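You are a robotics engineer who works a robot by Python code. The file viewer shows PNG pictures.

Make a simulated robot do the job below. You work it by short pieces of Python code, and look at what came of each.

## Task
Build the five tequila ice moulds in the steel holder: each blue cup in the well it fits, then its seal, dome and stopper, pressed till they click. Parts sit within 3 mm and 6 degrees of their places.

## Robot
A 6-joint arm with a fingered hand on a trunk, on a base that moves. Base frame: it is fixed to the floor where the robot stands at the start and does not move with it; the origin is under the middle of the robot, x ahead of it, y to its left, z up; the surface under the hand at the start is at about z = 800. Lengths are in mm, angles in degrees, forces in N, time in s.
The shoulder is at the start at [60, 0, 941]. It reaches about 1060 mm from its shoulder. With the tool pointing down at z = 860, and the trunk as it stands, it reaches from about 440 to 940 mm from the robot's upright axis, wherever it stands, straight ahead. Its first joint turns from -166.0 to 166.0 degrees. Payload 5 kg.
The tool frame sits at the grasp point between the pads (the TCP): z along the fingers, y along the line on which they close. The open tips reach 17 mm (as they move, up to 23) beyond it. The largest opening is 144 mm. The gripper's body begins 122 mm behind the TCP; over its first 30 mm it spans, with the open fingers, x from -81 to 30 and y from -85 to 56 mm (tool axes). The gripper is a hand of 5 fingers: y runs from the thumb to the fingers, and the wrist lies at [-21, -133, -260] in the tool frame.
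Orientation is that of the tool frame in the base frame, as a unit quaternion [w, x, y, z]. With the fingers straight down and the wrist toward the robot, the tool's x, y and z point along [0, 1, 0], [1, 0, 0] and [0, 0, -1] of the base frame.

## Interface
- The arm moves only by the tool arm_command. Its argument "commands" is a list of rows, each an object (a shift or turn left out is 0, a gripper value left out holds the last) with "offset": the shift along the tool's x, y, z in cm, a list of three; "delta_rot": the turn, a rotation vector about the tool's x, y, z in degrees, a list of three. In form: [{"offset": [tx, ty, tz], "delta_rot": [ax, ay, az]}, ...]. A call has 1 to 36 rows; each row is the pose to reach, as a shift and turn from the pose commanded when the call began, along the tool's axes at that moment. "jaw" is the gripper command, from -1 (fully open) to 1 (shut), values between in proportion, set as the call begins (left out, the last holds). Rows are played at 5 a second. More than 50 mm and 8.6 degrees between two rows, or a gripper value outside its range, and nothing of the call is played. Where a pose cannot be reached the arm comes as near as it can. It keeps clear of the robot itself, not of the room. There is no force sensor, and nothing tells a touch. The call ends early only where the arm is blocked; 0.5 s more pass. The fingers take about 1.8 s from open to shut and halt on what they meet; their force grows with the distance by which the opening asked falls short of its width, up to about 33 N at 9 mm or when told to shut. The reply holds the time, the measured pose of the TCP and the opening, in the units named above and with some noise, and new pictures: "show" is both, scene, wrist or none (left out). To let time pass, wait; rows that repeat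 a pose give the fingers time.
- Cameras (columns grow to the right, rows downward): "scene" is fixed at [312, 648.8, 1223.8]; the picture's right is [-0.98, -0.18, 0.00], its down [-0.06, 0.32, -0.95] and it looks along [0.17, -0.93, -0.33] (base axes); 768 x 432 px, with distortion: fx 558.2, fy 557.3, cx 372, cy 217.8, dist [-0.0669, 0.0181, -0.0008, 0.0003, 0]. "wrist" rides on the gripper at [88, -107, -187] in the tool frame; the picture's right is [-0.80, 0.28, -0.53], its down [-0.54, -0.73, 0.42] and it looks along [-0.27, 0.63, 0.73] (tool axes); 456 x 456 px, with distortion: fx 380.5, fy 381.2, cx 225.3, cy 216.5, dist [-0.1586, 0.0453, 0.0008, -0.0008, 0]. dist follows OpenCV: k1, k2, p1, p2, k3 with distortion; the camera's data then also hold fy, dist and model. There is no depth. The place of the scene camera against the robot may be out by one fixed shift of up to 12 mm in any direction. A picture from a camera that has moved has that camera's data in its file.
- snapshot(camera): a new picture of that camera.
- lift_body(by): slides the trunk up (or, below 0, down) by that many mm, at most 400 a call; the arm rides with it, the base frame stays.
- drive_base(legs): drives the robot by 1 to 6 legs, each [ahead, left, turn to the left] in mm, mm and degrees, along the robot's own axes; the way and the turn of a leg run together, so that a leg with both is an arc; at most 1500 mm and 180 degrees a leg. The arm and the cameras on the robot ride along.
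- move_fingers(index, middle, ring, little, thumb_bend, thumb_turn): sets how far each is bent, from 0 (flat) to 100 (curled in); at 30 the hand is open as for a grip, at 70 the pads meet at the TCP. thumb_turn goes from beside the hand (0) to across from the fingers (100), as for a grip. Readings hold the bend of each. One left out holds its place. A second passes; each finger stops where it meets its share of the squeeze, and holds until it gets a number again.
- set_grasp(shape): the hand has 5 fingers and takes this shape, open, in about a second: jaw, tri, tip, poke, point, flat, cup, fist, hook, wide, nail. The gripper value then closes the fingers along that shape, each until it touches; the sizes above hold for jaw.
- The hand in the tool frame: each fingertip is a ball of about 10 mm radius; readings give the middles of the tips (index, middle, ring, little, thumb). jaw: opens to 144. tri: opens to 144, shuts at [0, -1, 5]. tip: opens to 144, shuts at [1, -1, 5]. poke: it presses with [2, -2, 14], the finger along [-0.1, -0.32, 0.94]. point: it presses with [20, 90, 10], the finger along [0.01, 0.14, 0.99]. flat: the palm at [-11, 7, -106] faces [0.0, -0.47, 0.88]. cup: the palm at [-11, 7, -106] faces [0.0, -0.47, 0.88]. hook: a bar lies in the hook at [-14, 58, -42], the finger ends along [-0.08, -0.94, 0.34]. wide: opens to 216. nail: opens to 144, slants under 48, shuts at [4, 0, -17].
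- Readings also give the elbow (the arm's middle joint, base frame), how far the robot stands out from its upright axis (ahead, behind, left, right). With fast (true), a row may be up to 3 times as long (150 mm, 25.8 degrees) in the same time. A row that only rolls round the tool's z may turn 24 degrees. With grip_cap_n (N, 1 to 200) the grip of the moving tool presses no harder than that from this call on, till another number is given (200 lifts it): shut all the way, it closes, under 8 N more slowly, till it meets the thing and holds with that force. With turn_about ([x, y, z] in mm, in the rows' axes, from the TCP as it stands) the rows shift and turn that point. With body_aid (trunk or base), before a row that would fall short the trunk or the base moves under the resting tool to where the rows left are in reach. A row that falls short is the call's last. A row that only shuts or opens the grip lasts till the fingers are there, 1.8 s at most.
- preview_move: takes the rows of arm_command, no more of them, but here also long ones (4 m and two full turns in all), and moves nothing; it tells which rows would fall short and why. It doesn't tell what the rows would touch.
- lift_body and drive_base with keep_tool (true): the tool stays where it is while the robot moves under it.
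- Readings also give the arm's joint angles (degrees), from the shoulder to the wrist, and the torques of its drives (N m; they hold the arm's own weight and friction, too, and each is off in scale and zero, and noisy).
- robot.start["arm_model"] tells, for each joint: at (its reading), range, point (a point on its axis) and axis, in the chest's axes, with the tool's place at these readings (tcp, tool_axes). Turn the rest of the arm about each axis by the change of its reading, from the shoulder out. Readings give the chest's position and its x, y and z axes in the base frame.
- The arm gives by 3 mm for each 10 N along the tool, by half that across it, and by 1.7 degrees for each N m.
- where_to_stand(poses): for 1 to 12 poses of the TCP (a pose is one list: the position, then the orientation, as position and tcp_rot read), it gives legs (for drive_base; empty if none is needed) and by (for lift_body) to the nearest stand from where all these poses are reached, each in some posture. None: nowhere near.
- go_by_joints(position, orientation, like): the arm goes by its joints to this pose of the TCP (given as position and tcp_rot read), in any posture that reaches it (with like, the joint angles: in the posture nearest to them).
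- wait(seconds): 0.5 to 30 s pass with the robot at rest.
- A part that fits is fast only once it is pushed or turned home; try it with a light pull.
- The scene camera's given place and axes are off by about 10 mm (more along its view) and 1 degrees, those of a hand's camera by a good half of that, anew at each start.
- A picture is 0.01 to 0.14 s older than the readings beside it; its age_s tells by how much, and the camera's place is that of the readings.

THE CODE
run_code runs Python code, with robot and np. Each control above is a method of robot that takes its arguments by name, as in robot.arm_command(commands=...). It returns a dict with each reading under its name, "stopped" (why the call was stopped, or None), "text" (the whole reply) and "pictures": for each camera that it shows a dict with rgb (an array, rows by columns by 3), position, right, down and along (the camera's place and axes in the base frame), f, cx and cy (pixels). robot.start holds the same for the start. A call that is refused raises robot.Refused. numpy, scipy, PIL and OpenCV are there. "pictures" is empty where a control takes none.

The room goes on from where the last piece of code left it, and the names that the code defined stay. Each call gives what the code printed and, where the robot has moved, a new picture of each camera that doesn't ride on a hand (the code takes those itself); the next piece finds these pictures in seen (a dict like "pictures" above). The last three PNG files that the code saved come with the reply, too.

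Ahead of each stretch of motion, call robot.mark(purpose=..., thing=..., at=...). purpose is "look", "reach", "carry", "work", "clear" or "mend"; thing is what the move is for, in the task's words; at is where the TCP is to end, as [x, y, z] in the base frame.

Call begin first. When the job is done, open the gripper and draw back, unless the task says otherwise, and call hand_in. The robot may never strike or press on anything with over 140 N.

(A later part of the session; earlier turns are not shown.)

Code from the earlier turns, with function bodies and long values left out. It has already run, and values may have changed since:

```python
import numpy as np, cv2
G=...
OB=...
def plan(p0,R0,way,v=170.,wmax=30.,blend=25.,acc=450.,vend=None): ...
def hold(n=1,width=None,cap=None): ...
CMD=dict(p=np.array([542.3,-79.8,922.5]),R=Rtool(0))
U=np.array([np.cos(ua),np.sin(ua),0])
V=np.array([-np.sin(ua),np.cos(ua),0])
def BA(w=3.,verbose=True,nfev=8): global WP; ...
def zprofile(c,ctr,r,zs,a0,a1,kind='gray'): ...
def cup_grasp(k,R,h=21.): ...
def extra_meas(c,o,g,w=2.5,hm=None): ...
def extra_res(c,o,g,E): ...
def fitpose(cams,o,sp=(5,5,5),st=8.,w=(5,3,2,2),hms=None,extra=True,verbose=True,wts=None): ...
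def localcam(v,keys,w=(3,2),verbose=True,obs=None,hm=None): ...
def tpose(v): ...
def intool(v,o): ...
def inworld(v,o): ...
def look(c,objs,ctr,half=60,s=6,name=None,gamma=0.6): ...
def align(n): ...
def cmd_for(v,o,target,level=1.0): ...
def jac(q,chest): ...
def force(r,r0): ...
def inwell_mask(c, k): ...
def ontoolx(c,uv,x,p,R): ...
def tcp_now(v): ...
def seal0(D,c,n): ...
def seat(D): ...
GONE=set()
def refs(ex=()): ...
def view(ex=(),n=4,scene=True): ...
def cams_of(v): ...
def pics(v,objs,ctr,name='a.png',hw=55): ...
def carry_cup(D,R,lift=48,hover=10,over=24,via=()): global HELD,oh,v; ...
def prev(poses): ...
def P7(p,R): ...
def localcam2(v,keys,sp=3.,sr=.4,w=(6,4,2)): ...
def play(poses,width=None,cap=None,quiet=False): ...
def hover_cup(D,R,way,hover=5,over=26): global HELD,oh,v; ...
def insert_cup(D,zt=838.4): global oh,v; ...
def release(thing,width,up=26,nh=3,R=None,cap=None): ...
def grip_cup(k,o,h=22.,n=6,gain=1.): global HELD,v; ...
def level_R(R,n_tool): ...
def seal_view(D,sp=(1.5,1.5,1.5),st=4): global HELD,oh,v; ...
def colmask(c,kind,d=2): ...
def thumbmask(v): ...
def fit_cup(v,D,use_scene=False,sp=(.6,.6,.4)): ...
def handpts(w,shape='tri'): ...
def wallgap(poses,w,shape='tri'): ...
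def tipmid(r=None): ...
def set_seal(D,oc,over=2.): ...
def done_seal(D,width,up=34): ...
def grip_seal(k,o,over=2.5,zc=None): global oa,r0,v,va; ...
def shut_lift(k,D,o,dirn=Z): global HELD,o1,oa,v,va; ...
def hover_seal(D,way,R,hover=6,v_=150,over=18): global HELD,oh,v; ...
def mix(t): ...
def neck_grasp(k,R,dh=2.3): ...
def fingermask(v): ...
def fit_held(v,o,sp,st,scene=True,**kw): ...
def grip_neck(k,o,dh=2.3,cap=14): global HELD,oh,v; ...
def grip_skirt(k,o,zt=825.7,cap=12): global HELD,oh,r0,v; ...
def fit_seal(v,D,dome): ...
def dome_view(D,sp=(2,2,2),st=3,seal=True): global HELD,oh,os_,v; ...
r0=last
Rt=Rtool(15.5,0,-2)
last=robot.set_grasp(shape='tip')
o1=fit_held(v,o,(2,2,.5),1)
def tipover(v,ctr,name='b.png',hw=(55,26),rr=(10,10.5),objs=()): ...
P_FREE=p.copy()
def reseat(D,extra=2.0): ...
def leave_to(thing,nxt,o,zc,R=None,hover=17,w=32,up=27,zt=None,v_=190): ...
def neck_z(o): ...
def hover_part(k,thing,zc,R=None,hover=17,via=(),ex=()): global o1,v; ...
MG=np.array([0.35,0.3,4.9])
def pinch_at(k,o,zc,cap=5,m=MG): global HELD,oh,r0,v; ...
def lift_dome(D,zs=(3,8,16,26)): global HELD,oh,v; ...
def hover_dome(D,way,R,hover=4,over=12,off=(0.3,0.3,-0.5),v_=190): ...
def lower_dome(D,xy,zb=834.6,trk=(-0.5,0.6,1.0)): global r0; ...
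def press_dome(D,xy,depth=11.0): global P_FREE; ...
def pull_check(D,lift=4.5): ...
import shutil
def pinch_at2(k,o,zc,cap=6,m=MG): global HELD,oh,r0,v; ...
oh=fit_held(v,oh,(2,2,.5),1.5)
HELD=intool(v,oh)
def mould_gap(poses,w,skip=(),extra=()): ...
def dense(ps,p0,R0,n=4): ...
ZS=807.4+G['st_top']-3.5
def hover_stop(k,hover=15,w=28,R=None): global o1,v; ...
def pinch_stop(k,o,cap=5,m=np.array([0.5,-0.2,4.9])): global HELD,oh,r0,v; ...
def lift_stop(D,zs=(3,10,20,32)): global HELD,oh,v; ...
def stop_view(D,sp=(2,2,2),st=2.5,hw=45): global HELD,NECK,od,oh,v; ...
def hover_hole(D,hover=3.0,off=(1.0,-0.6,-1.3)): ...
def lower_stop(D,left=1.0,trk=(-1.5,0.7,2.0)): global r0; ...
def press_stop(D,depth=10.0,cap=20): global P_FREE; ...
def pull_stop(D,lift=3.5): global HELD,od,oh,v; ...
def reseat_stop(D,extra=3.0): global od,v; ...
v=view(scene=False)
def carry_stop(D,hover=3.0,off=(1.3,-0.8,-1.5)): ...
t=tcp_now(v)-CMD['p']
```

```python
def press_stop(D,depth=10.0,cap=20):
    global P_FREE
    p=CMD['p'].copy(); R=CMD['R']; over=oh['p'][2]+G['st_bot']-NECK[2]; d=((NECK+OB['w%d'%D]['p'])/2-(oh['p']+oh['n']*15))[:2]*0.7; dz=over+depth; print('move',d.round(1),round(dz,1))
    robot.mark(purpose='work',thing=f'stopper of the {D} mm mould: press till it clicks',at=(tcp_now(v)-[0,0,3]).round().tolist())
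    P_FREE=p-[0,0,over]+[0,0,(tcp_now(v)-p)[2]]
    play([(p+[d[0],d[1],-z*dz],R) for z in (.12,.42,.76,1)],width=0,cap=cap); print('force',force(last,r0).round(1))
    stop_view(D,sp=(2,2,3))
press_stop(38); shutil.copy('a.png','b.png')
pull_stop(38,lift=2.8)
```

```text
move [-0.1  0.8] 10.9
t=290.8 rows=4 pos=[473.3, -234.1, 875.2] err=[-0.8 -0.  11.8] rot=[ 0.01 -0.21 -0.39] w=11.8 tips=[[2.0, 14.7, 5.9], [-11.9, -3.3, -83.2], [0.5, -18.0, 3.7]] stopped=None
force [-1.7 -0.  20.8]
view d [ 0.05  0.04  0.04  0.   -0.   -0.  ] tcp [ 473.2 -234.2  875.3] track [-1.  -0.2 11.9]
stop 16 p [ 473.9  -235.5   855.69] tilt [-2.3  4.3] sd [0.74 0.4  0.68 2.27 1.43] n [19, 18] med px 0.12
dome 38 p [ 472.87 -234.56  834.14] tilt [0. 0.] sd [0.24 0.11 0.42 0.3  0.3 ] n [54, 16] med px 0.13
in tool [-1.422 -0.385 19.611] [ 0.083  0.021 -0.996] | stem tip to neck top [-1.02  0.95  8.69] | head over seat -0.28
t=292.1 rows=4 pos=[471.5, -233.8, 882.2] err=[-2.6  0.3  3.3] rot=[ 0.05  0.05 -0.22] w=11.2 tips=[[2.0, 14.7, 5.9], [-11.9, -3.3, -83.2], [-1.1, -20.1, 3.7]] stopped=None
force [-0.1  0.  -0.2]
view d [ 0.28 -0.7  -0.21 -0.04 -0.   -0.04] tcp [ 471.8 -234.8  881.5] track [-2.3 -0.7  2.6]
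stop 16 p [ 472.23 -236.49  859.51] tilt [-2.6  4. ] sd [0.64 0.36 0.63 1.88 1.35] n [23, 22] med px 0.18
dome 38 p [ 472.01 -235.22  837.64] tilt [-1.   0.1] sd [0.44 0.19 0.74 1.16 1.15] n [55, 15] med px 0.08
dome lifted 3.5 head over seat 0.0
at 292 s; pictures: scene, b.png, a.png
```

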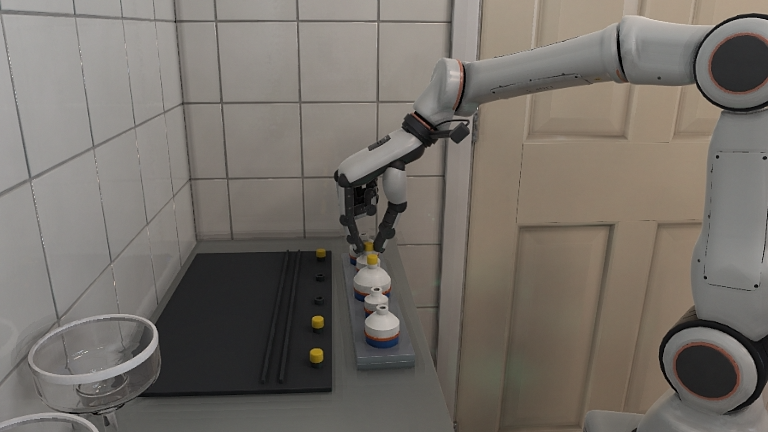

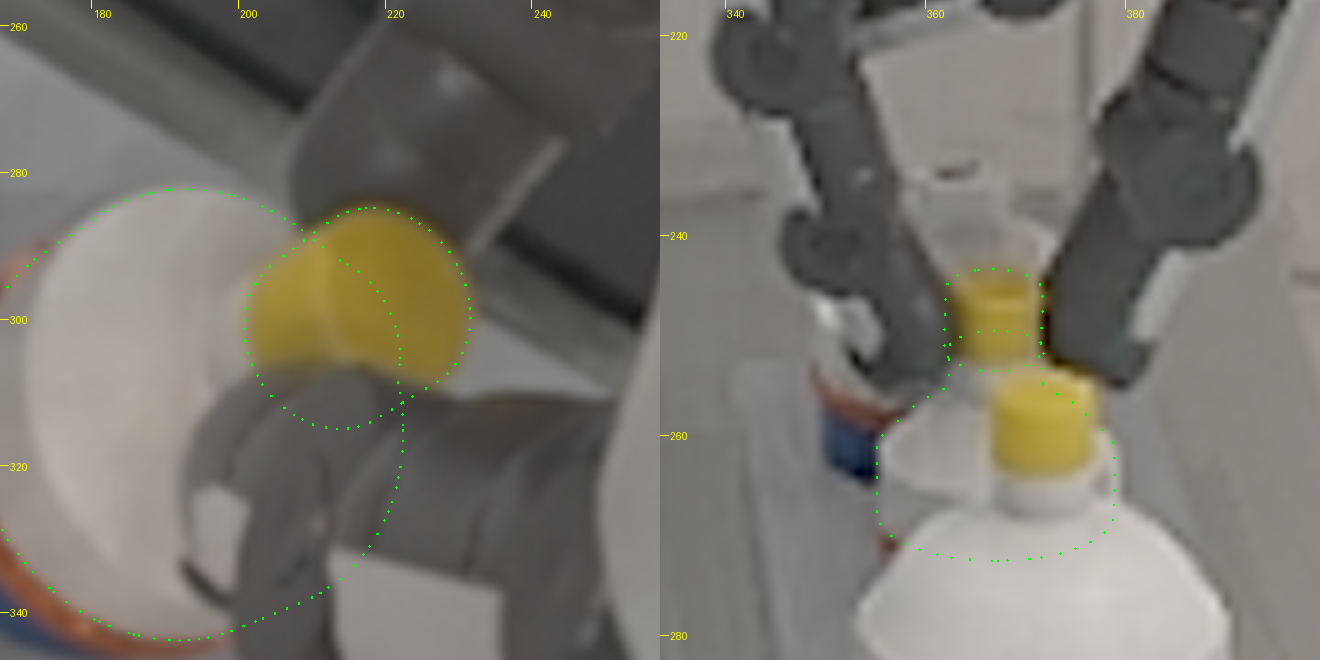

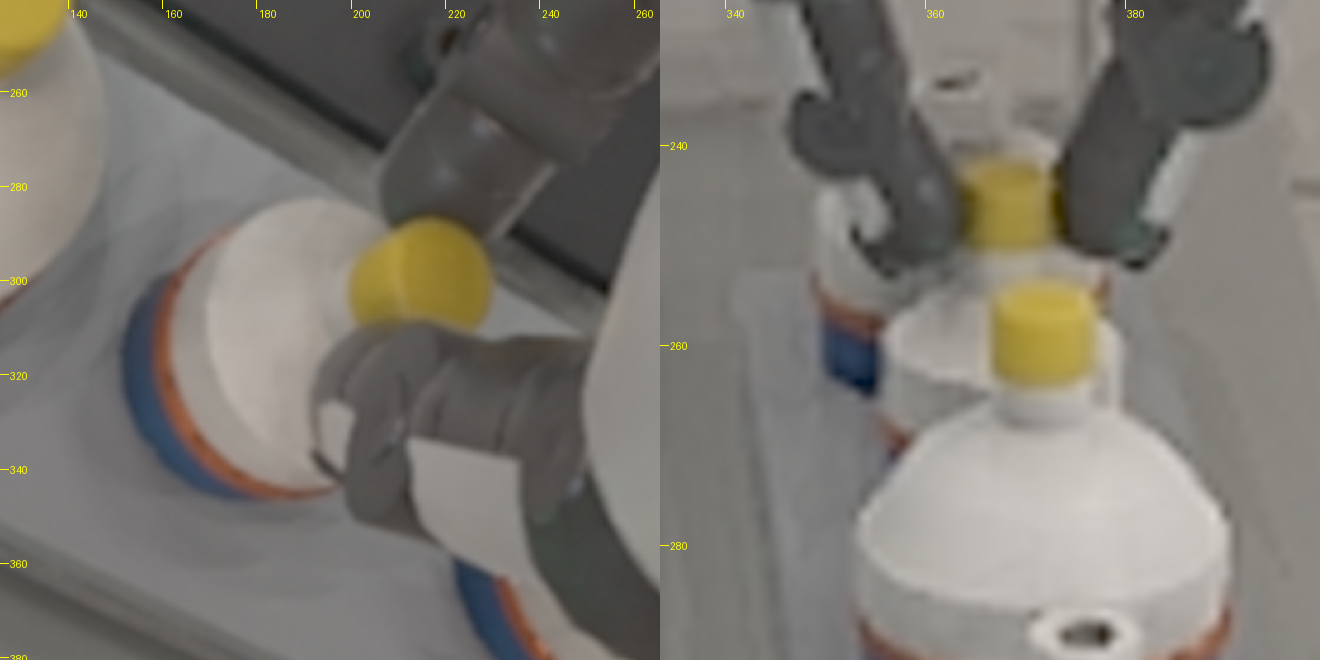

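```python
def hover_stop(k,hover=15,w=28,R=None):
    global v,o1
    R=Rt if R is None else R; o=OB[k]; p=CMD['p'].copy()
    ph=np.r_[o['p'][:2],ZS+hover]-R@MG+[0.6,-0.8,-0.7]
    robot.mark(purpose='reach',thing='stopper',at=(ph-[0,0,hover]).round().tolist())
    way=[(p+46*U+0.2*((ph-p)@V)*V,R),(np.r_[ph[:2],p[2]-16]-2*U,R),(ph,R)]
    ps=plan(p,CMD['R'],way,v=190,blend=25); g=mould_gap(dense(ps,p,R),w); print('gap',g,'at grasp',mould_gap([(ph-[0,0,hover],R)],w))
    assert g[0]>3
    play(ps)
    v=view(); pics(v,[o],o['p']+[0,0,18],hw=60)
def pinch_stop(k,cap=5,m=np.array([0.4,-0.3,4.9]),trk=np.array([-1.3,1.2,0.8])):
    global v,HELD,oh,r0
    R=CMD['R']; r0=last; o=OB[k]
    tg=np.r_[o['p'][:2],ZS]-R@m; t=0.6*trk+0.4*(tcp_now(v)-CMD['p']); d=tg-t-CMD['p']; print('move',d.round(1))
    p=CMD['p']+[d[0],d[1],0]
    play([(p+[0,0,z*d[2]],R) for z in (.2,.6,.9,1)]); print(force(last,r0).round(1))
    v=view(scene=False); e=tg-tcp_now(v); print('left',e.round(1))
    if abs(e@V)>0.7 or abs(e@U)>1.5: play([(CMD['p']+e*[.6,.6,.5],R)]*1,width=0,cap=cap)
    hold(1,width=0,cap=cap); print(force(last,r0).round(1))
    v=view(ex=[k]); oh=fit_held(v,o,(2,2,.4),1.5); HELD=intool(v,oh); print(HELD['p'],HELD['n']); GONE.add(k)
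    pics(v,[oh],oh['p']+[0,0,14],hw=45)
reseat_stop(38)
release('stopper',28,up=31,nh=2)
hover_stop('p5')
```

```text
t=292.9 rows=3 pos=[473.8, -232.1, 876.2] err=[-0.8  1.   3.8] rot=[ 0.05  0.05 -0.22] w=12.3 tips=[[2.0, 14.7, 5.9], [-11.9, -3.3, -83.2], [-1.1, -18.5, 4.2]] stopped=None
force [-0.9 -0.4  3.9]
view d [ 0.19 -0.23  0.03 -0.   -0.01 -0.02] tcp [ 473.7 -232.4  876.2] track [-0.9  0.6  3.9]
dome 38 p [ 472.76 -233.73  834.94] tilt [-0.6  0.5] sd [0.48 0.17 0.8  0.88 0.86] n [55, 15] med px 0.14
t=295.1 rows=5 pos=[473.6, -230.8, 904.2] err=[-1.   2.3  0.8] rot=[ 0.21  0.07 -0.29] w=27.7 tips=[[0.4, 24.2, 6.5], [-11.6, -6.5, -67.2], [-1.1, -25.8, 4.2]] stopped=None
gap (7.0, 5, 38, 1) at grasp (16.4, 0, 50, 3)
t=297.0 rows=7 pos=[575.7, -315.3, 841.7] err=[-2.1  1.  -0.9] rot=[ 0.12  0.14 -0.22] w=27.7 tips=[[0.4, 24.2, 6.5], [-11.6, -6.5, -67.2], [-1.1, -25.8, 4.2]] stopped=None
view d [ 1.01  0.64  0.54  0.01 -0.01  0.  ] tcp [ 576.6 -314.7  842.3] track [-1.2  1.6 -0.3]
at 297 s; pictures: scene, a.png
```

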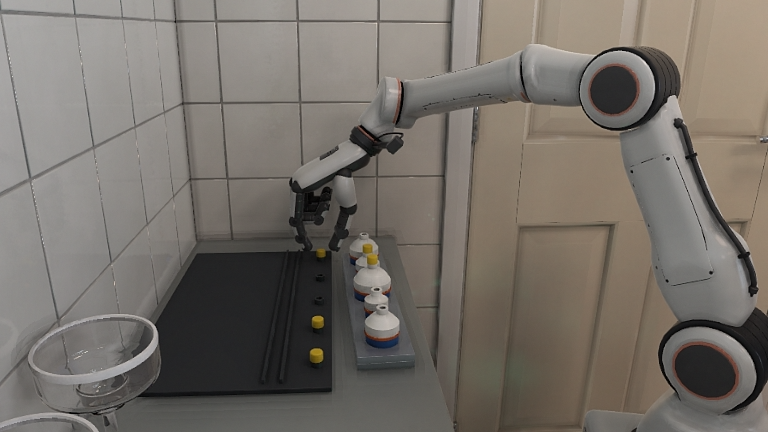

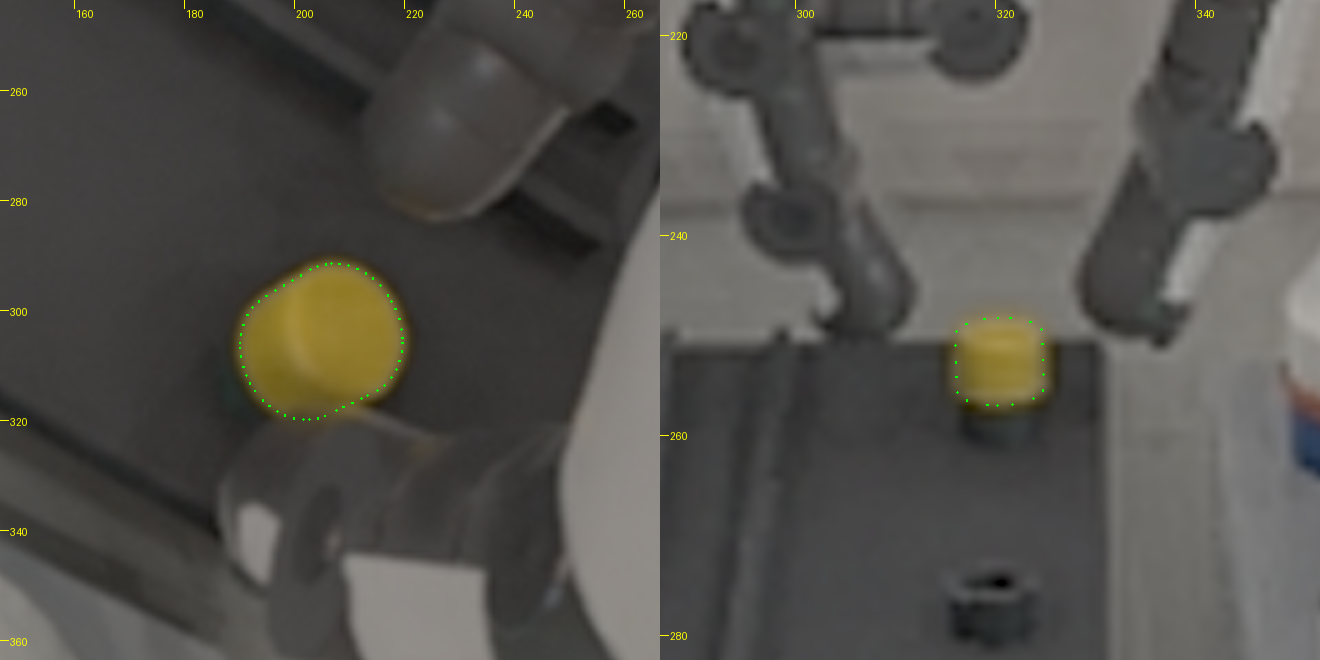

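```python
pinch_stop('p5')
```

```text
move [  1.2  -0.4 -14.6]
t=298.2 rows=4 pos=[576.6, -315.7, 827.2] err=[-2.4  1.  -0.8] rot=[ 0.03  0.2  -0.13] w=27.7 tips=[[0.4, 24.2, 6.5], [-11.6, -6.5, -67.2], [-1.1, -25.8, 4.2]] stopped=None
[ 0.7  0.9 -0.6]
view d [ 0.76  0.2   0.45  0.   -0.   -0.  ] tcp [ 577.4 -315.5  827.8] track [-1.6  1.2 -0.2]
left [0.4 0.1 0.6]
t=299.3 rows=1 pos=[576.7, -315.7, 827.5] err=[-2.3  1.  -0.5] rot=[ 0.03  0.2  -0.13] w=13.4 tips=[[0.7, 14.7, 6.0], [-11.0, -6.2, -69.6], [-0.2, -20.1, 4.2]] stopped=None
[0.8 1.1 1. ]
view d [0. 0. 0. 0. 0. 0.] tcp [ 576.7 -315.7  827.6] track [-2.3  1.  -0.4]
stop 16 p [ 575.57 -315.23  807.44] tilt [-0.2  0.1] sd [0.45 0.29 0.35 1.44 1.13] n [24, 20] med px 0.07
[ 0.7   -1.644 20.118] [ 0.005  0.028 -1.   ]
at 299 s; pictures: scene, a.png
```

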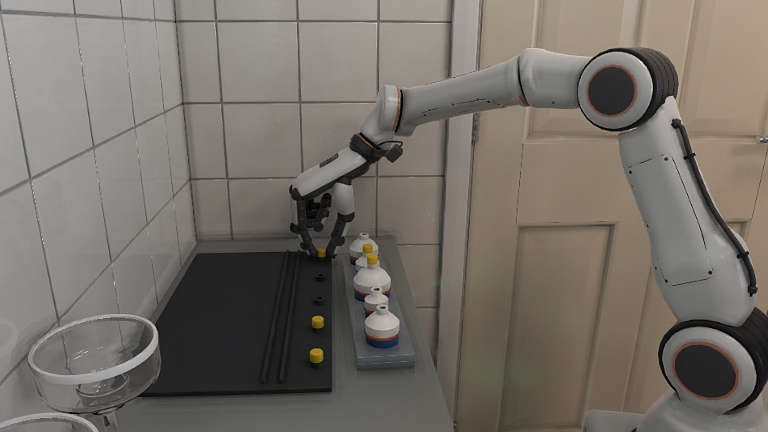

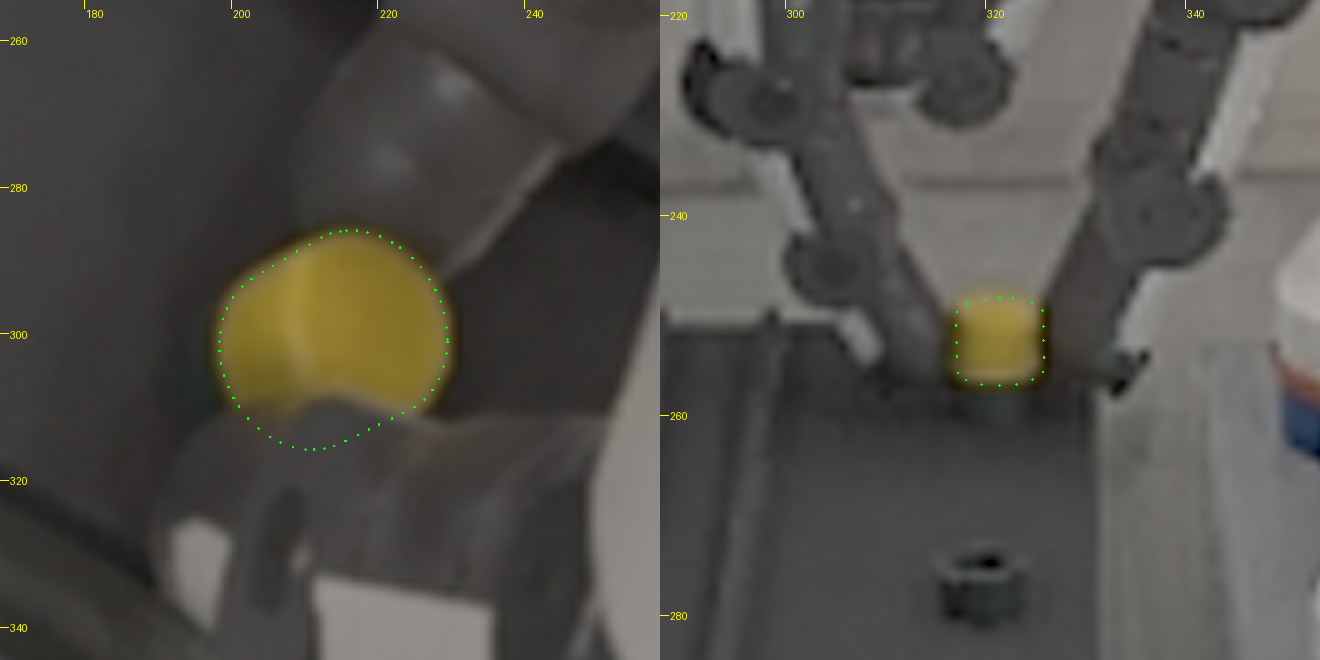

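```python
carry_stop(50,off=(1.2,-0.3,-1.8))
```

```text
gap (14.3, 23, 50, 1)
t=301.4 rows=8 pos=[491.8, -298.3, 890.5] err=[-2.5  2.7 -1.1] rot=[ 0.05  0.04 -0.13] w=11.2 tips=[[1.3, 14.4, 6.2], [-12.3, -2.0, -81.6], [0.7, -18.3, 3.7]] stopped=None
view d [0. 0. 0. 0. 0. 0.] tcp [ 492.5 -298.5  890.5] track [-1.8  2.6 -1.1]
stop 16 p [ 491.68 -298.43  870.48] tilt [-0.6  2.9] sd [0.78 0.41 0.67 2.71 1.68] n [18, 21] med px 0.16
dome 50 p [ 491.15 -298.93  833.86] tilt [-0.  0.] sd [0.21 0.11 0.36 0.28 0.3 ] n [64, 37] med px 0.19
in tool [ 0.187 -1.429 20.02 ] [ 0.053  0.037 -0.998] | stem tip to neck top [-0.55 -0.48 -0.37] | head over seat 8.78
at 301 s; pictures: scene, a.png
```

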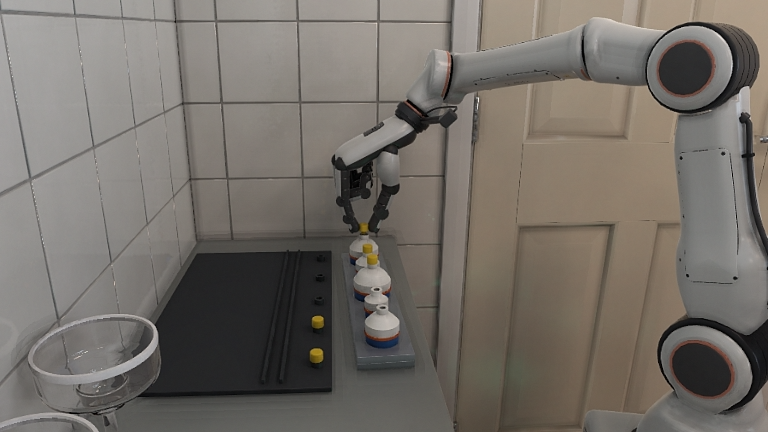

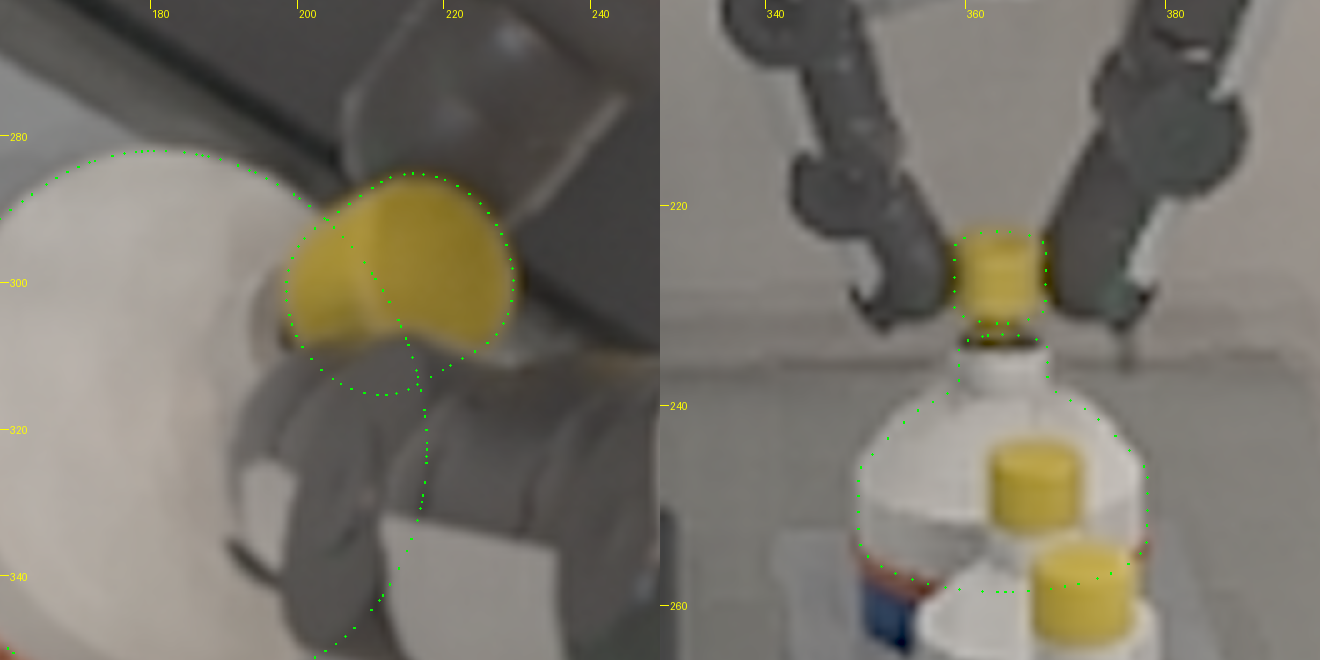

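```python
lower_stop(50,trk=(-1.7,1.6,0.5))
```

```text
move [-0.6 -0.3 -8.9]
t=302.5 rows=4 pos=[492.5, -299.1, 884.3] err=[-1.3  2.1  1.6] rot=[0.12 0.13 0.03] w=11.2 tips=[[1.3, 14.4, 6.2], [-12.3, -2.0, -81.6], [0.7, -18.3, 3.7]] stopped=None
force [ 2.6 -0.2 -0.3]
view d [0. 0. 0. 0. 0. 0.] tcp [ 492.3 -299.5  884.1] track [-1.5  1.8  1.4]
stop 16 p [ 491.73 -299.83  863.77] tilt [-0.9  3.9] sd [0.72 0.38 0.64 2.3  1.53] n [18, 21] med px 0.12
dome 50 p [ 492.11 -298.86  834.41] tilt [-0.1  0. ] sd [0.2  0.11 0.35 0.28 0.29] n [62, 31] med px 0.18
in tool [-0.249 -1.36  20.336] [ 0.072  0.037 -0.997] | stem tip to neck top [0.34 0.98 6.88] | head over seat 1.53
at 303 s; pictures: scene, a.png
```

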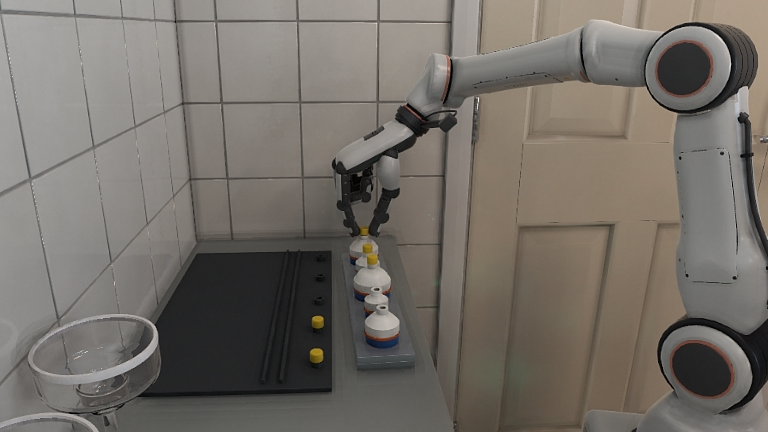

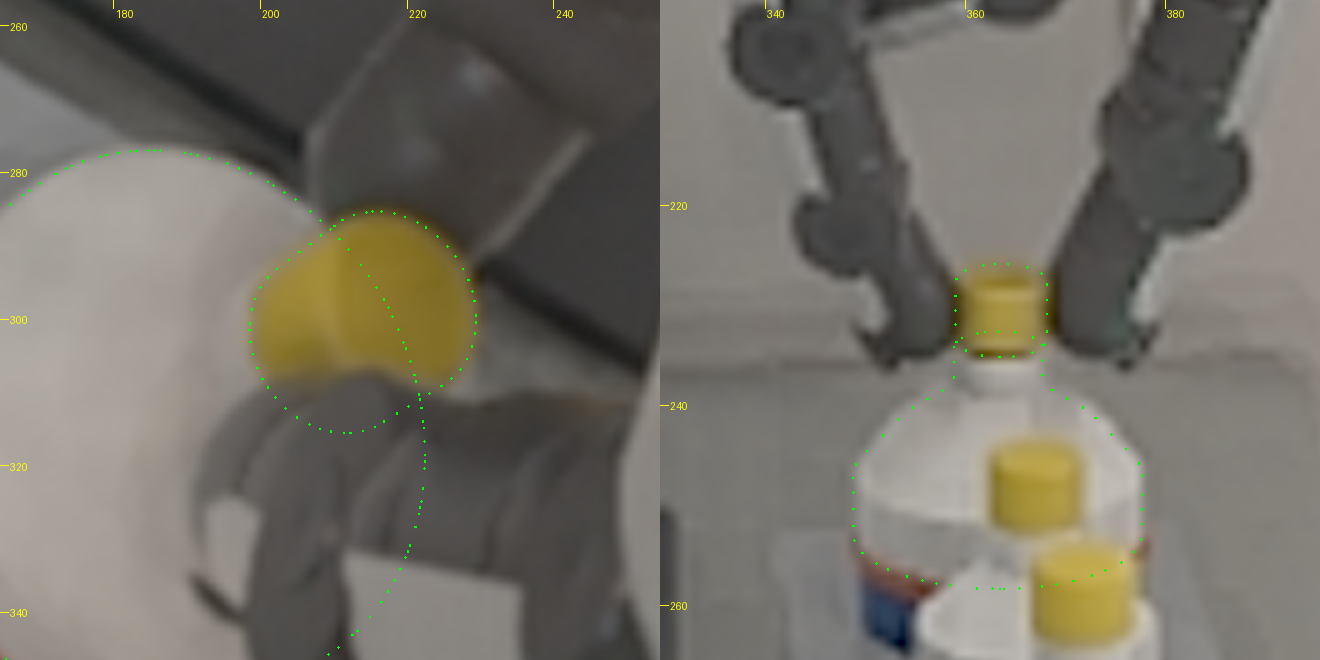

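```python
press_stop(50,depth=11); shutil.copy('a.png','b.png')
pull_stop(50,lift=3.2)
```

```text
move [ 0.5 -0.2] 12.5
t=303.6 rows=4 pos=[492.7, -300.5, 881.5] err=[-1.6  0.9 11.3] rot=[ 0.07 -0.11 -0.22] w=11.9 tips=[[0.6, 14.0, 6.1], [-12.3, -2.2, -82.9], [-0.8, -18.2, 4.3]] stopped=None
force [-0.4  0.2 19.2]
view d [0. 0. 0. 0. 0. 0.] tcp [ 492.5 -300.8  881.1] track [-1.9  0.6 10.9]
stop 16 p [ 492.86 -301.11  861.98] tilt [-1.2  5. ] sd [0.7  0.38 0.7  2.28 1.43] n [19, 21] med px 0.16
dome 50 p [ 492.01 -299.97  834.1 ] tilt [-0.1  0. ] sd [0.2  0.1  0.35 0.28 0.29] n [68, 27] med px 0.16
in tool [-0.427 -0.422 19.168] [ 0.089  0.04  -0.995] | stem tip to neck top [-0.89  1.14  8.37] | head over seat 0.05
t=304.6 rows=4 pos=[493.5, -300.2, 887.0] err=[-0.8  1.2  1.2] rot=[ 0.05  0.04 -0.13] w=10.4 tips=[[1.7, 15.1, 5.9], [-12.0, -3.7, -82.2], [-0.6, -18.7, 4.5]] stopped=None
force [ 3.1 -0.5 -1.3]
view d [0. 0. 0. 0. 0. 0.] tcp [ 493.2 -300.5  886.7] track [-1.2  0.9  0.9]
stop 16 p [ 493.24 -300.88  865.91] tilt [-1.3  4.7] sd [0.64 0.34 0.69 1.88 1.33] n [23, 21] med px 0.13
dome 50 p [ 492.58 -299.97  837.83] tilt [-0.4  0.6] sd [0.33 0.16 0.54 0.82 1.1 ] n [64, 34] med px 0.15
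dome lifted 3.7 head over seat 0.3
at 305 s; pictures: scene, b.png, a.png
```

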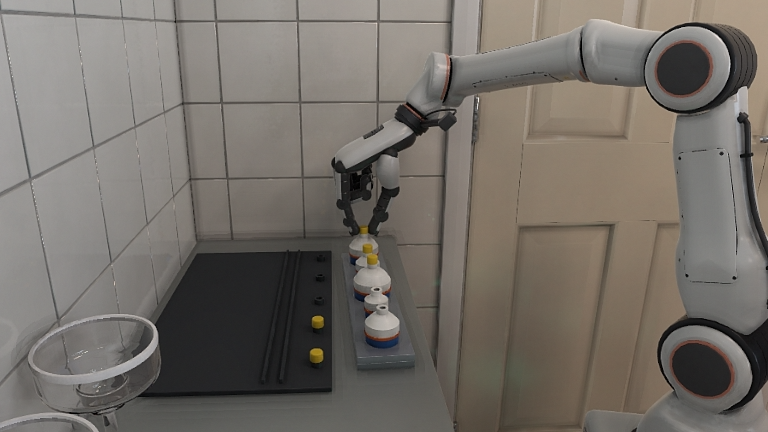

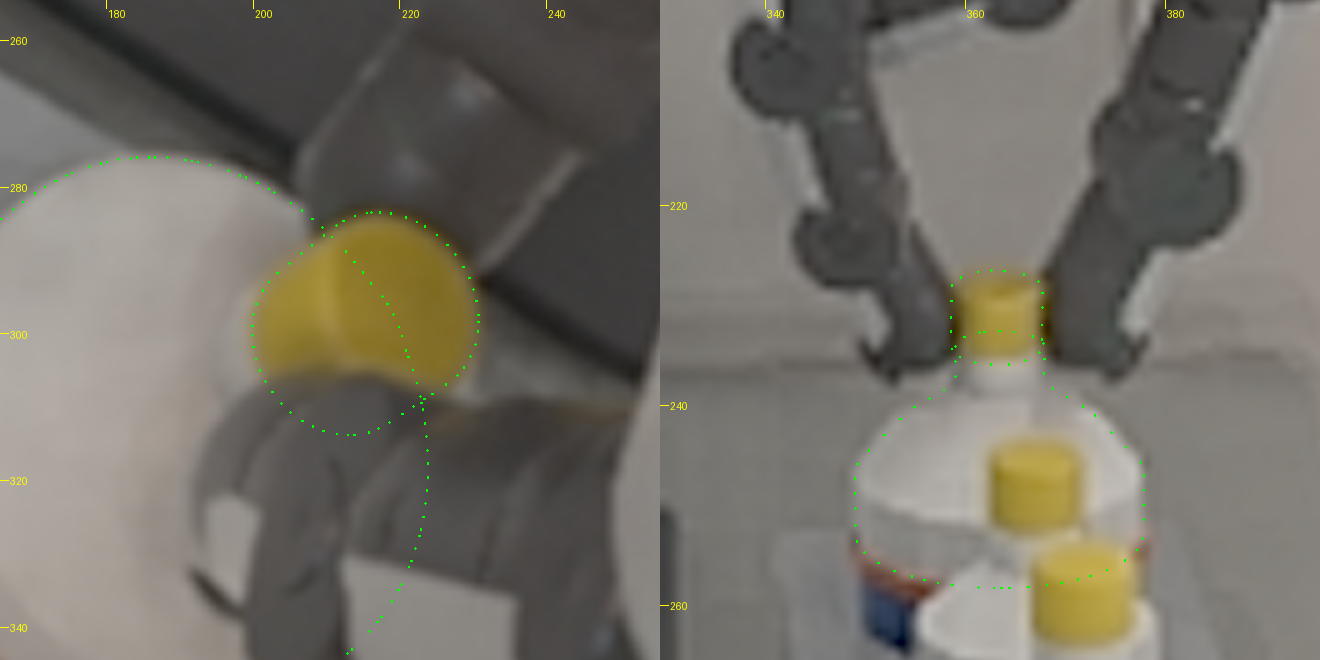

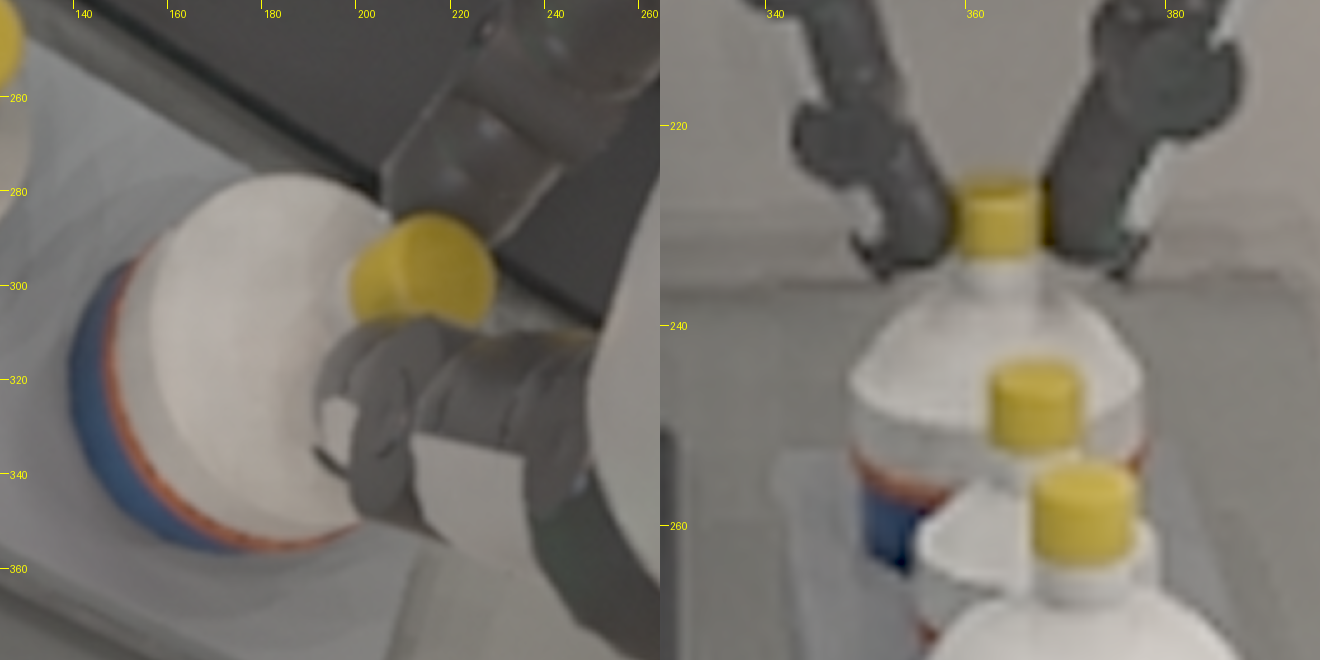

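```python
reseat_stop(50)
release('stopper',28,up=32,nh=2)
hover_stop('p2')
```

```text
t=305.6 rows=3 pos=[492.5, -300.1, 882.8] err=[-1.7  0.9  3.7] rot=[-0.11  0.02  0.02] w=9.4 tips=[[1.2, 14.1, 6.0], [-12.0, -3.7, -82.2], [-0.6, -18.7, 4.5]] stopped=None
force [ 3.5 -0.2  3.4]
view d [0. 0. 0. 0. 0. 0.] tcp [ 492.4 -300.5  882.6] track [-1.8  0.5  3.5]
dome 50 p [ 491.54 -299.98  834.19] tilt [-0.6  0.7] sd [0.32 0.15 0.53 0.73 0.87] n [56, 28] med px 0.14
t=307.8 rows=5 pos=[492.8, -299.7, 912.2] err=[-1.4  1.3  1.1] rot=[ 0.05  0.04 -0.13] w=30.4 tips=[[0.6, 24.9, 5.1], [-13.1, -5.1, -66.8], [-0.5, -25.1, 4.2]] stopped=None
gap (10.6, 5, 50, 1) at grasp (21.1, 0, 32, 3)
t=310.2 rows=10 pos=[512.3, -58.9, 844.9] err=[-0.3  1.9  2.3] rot=[ 0.19  0.23 -0.13] w=30.4 tips=[[0.6, 24.9, 5.1], [-13.1, -5.1, -66.8], [-0.5, -25.1, 4.2]] stopped=None
view d [-0.08 -0.17  0.09 -0.01 -0.    0.01] tcp [512.5 -58.9 845. ] track [-0.2  1.9  2.3]
at 310 s; pictures: scene, a.png
```

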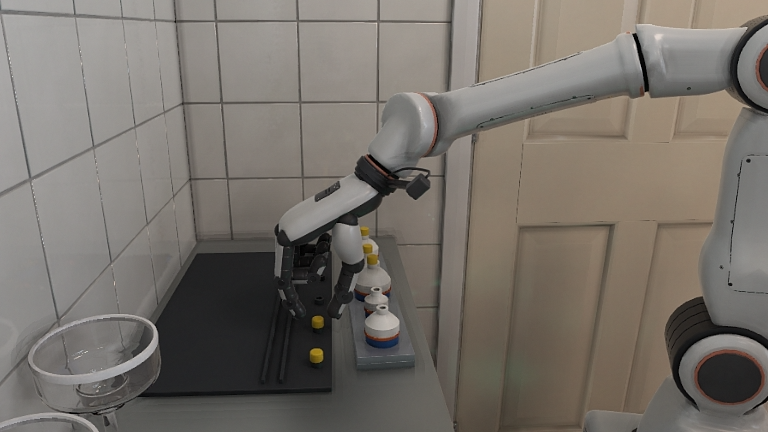

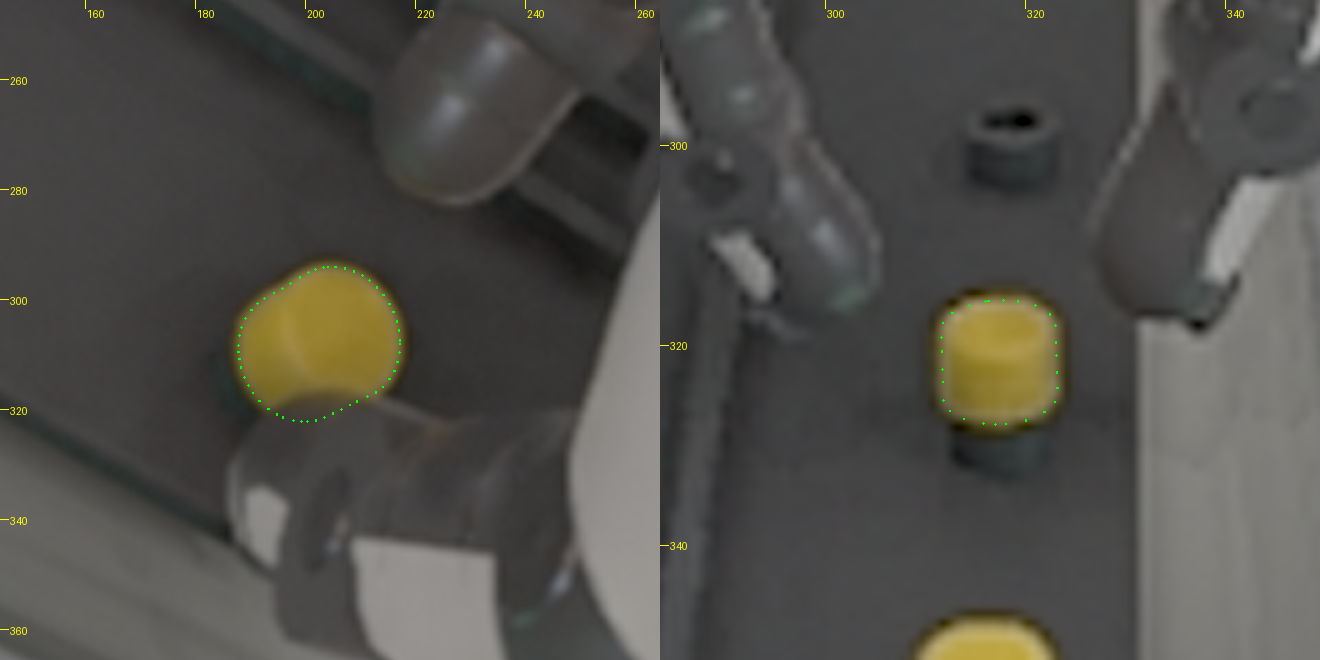

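```python
pinch_stop('p2')
```

```text
move [  0.8  -0.6 -15.7]
t=311.3 rows=4 pos=[512.3, -60.9, 827.9] err=[-1.1  0.5  1. ] rot=[ 0.19  0.23 -0.13] w=30.4 tips=[[0.6, 24.9, 5.1], [-13.1, -5.1, -66.8], [-0.5, -25.1, 4.2]] stopped=None
[ 2.  -0.4 -1.2]
view d [ 0.75  0.42  0.91  0.   -0.   -0.01] tcp [513.1 -60.5 828.7] track [-0.4  0.9  1.8]
left [-0.4  0.6 -0.4]
t=312.6 rows=1 pos=[512.4, -60.9, 827.6] err=[-1.   0.5  0.7] rot=[ 0.19  0.23 -0.13] w=15.1 tips=[[2.1, 15.5, 4.9], [-13.0, -5.4, -70.2], [-0.3, -18.3, 4.5]] stopped=None
[-0.7 -1.8  0.4]
view d [ 0.72  0.32  0.34  0.01  0.   -0.03] tcp [513.1 -60.6 827.8] track [-0.3  0.8  0.9]
stop 16 p [512.79 -59.2  807.52] tilt [0.1 0.2] sd [0.43 0.3  0.32 1.44 1.17] n [22, 27] med px 0.1
[ 1.382 -0.6   20.306] [ 0.006  0.034 -0.999]
at 313 s; pictures: scene, a.png
```

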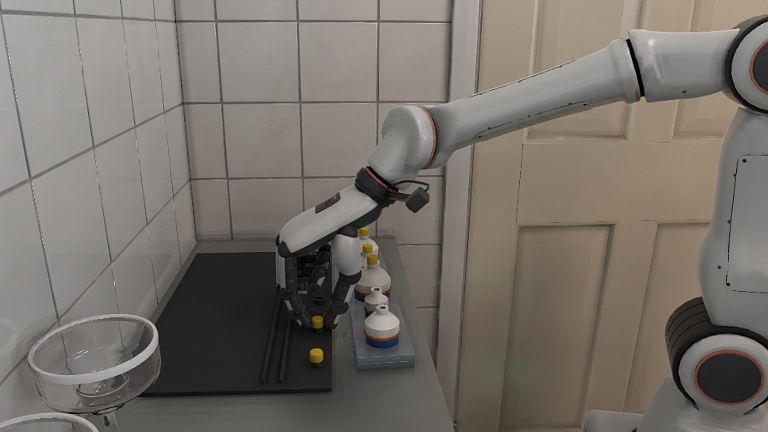

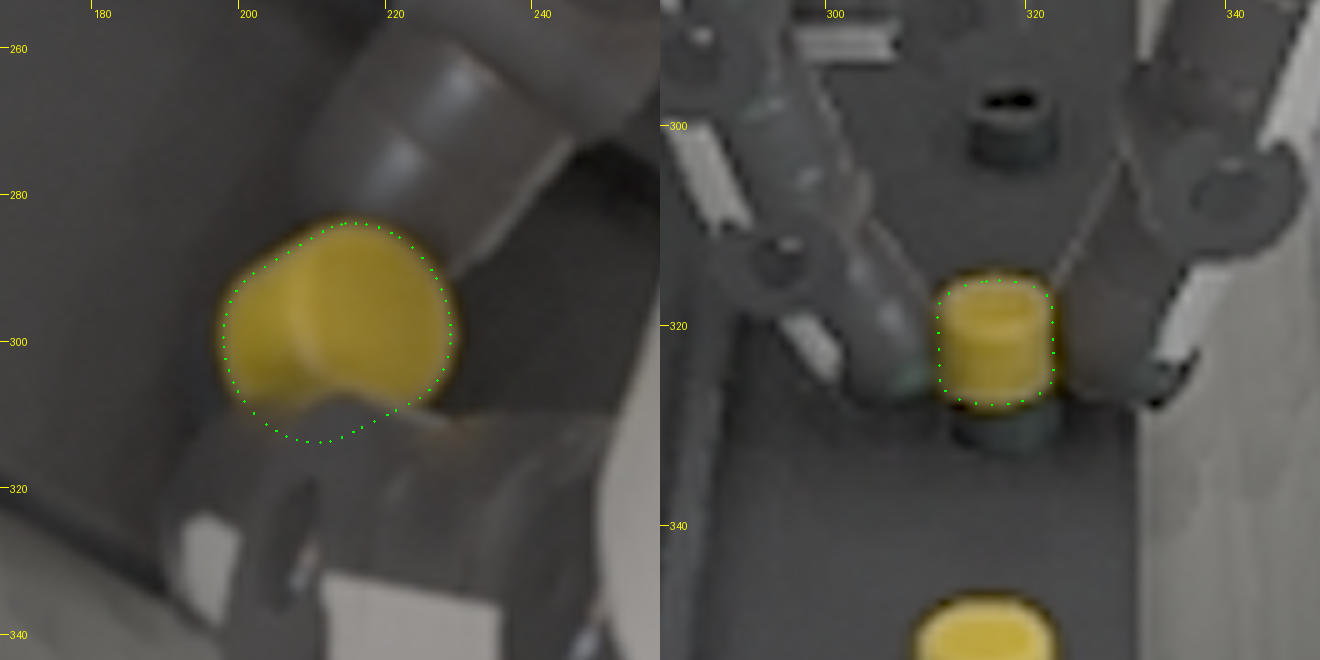

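```python
carry_stop(32,hover=3.5,off=(0.8,-1.0,-0.8))
```

```text
gap (15.4, 22, 32, 1)
t=315.3 rows=8 pos=[433.9, -100.3, 883.6] err=[-1.3  2.7 -0.7] rot=[ 0.12  0.14 -0.13] w=13.6 tips=[[0.6, 16.9, 6.6], [-12.1, -4.3, -81.1], [-0.5, -16.6, 4.3]] stopped=None
view d [-0.4   0.01 -0.27 -0.02  0.02  0.02] tcp [ 433.8 -100.4  883.1] track [-1.3  2.7 -1.2]
stop 16 p [434.89 -99.29 862.61] tilt [-0.1  3.4] sd [0.74 0.41 0.53 2.65 1.58] n [21, 26] med px 0.16
dome 32 p [ 434.31 -100.64  834.07] tilt [-0.  0.] sd [0.2  0.11 0.34 0.3  0.3 ] n [48, 37] med px 0.08
in tool [ 0.704  0.639 20.479] [ 0.06   0.047 -0.997] | stem tip to neck top [-0.58 -1.35 -1.3 ] | head over seat 9.72
at 315 s; pictures: scene, a.png
```

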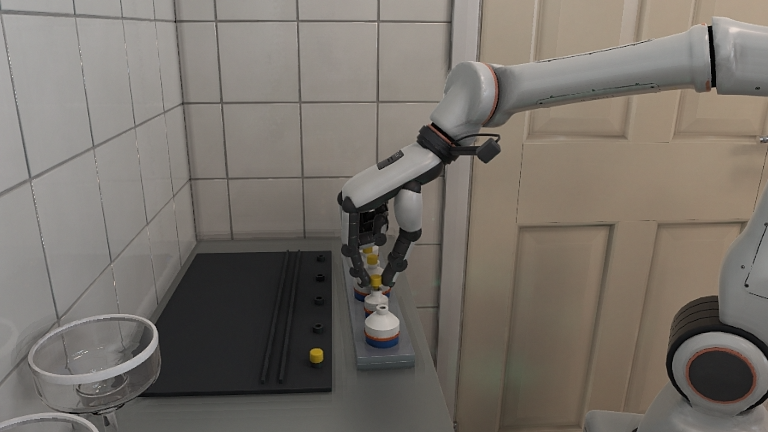

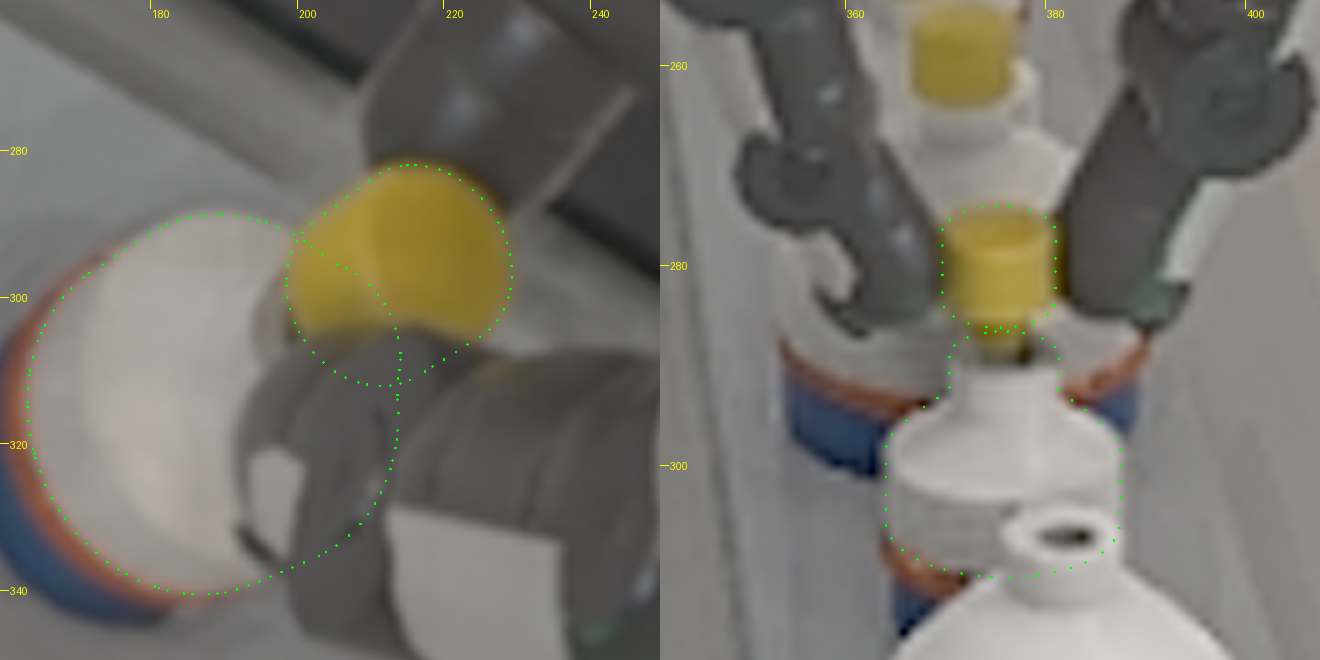

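```python
lower_stop(32,trk=(-1.0,1.9,0.5))
```

```text
move [-0.7 -1.3 -9.9]
t=316.4 rows=4 pos=[434.1, -102.4, 875.3] err=[-0.4  1.7  0.9] rot=[ 0.19  0.23 -0.13] w=13.6 tips=[[0.7, 15.9, 5.5], [-12.1, -4.3, -81.1], [0.1, -17.9, 3.5]] stopped=None
force [ 0.6 -1.1 -0.2]
view d [ 0.28 -0.59  0.07 -0.01 -0.01 -0.03] tcp [ 434.2 -103.3  875.1] track [-0.3  0.8  0.8]
stop 16 p [ 434.59 -102.4   854.97] tilt [-1.   3.7] sd [0.65 0.36 0.53 2.26 1.43] n [21, 26] med px 0.22
dome 32 p [ 434.5  -101.    834.28] tilt [-0. -0.] sd [0.21 0.11 0.34 0.3  0.3 ] n [44, 35] med px 0.15
in tool [ 0.688 -0.031 20.156] [ 0.071  0.033 -0.997] | stem tip to neck top [-0.09  1.4   6.56] | head over seat 1.86
at 316 s; pictures: scene, a.png
```

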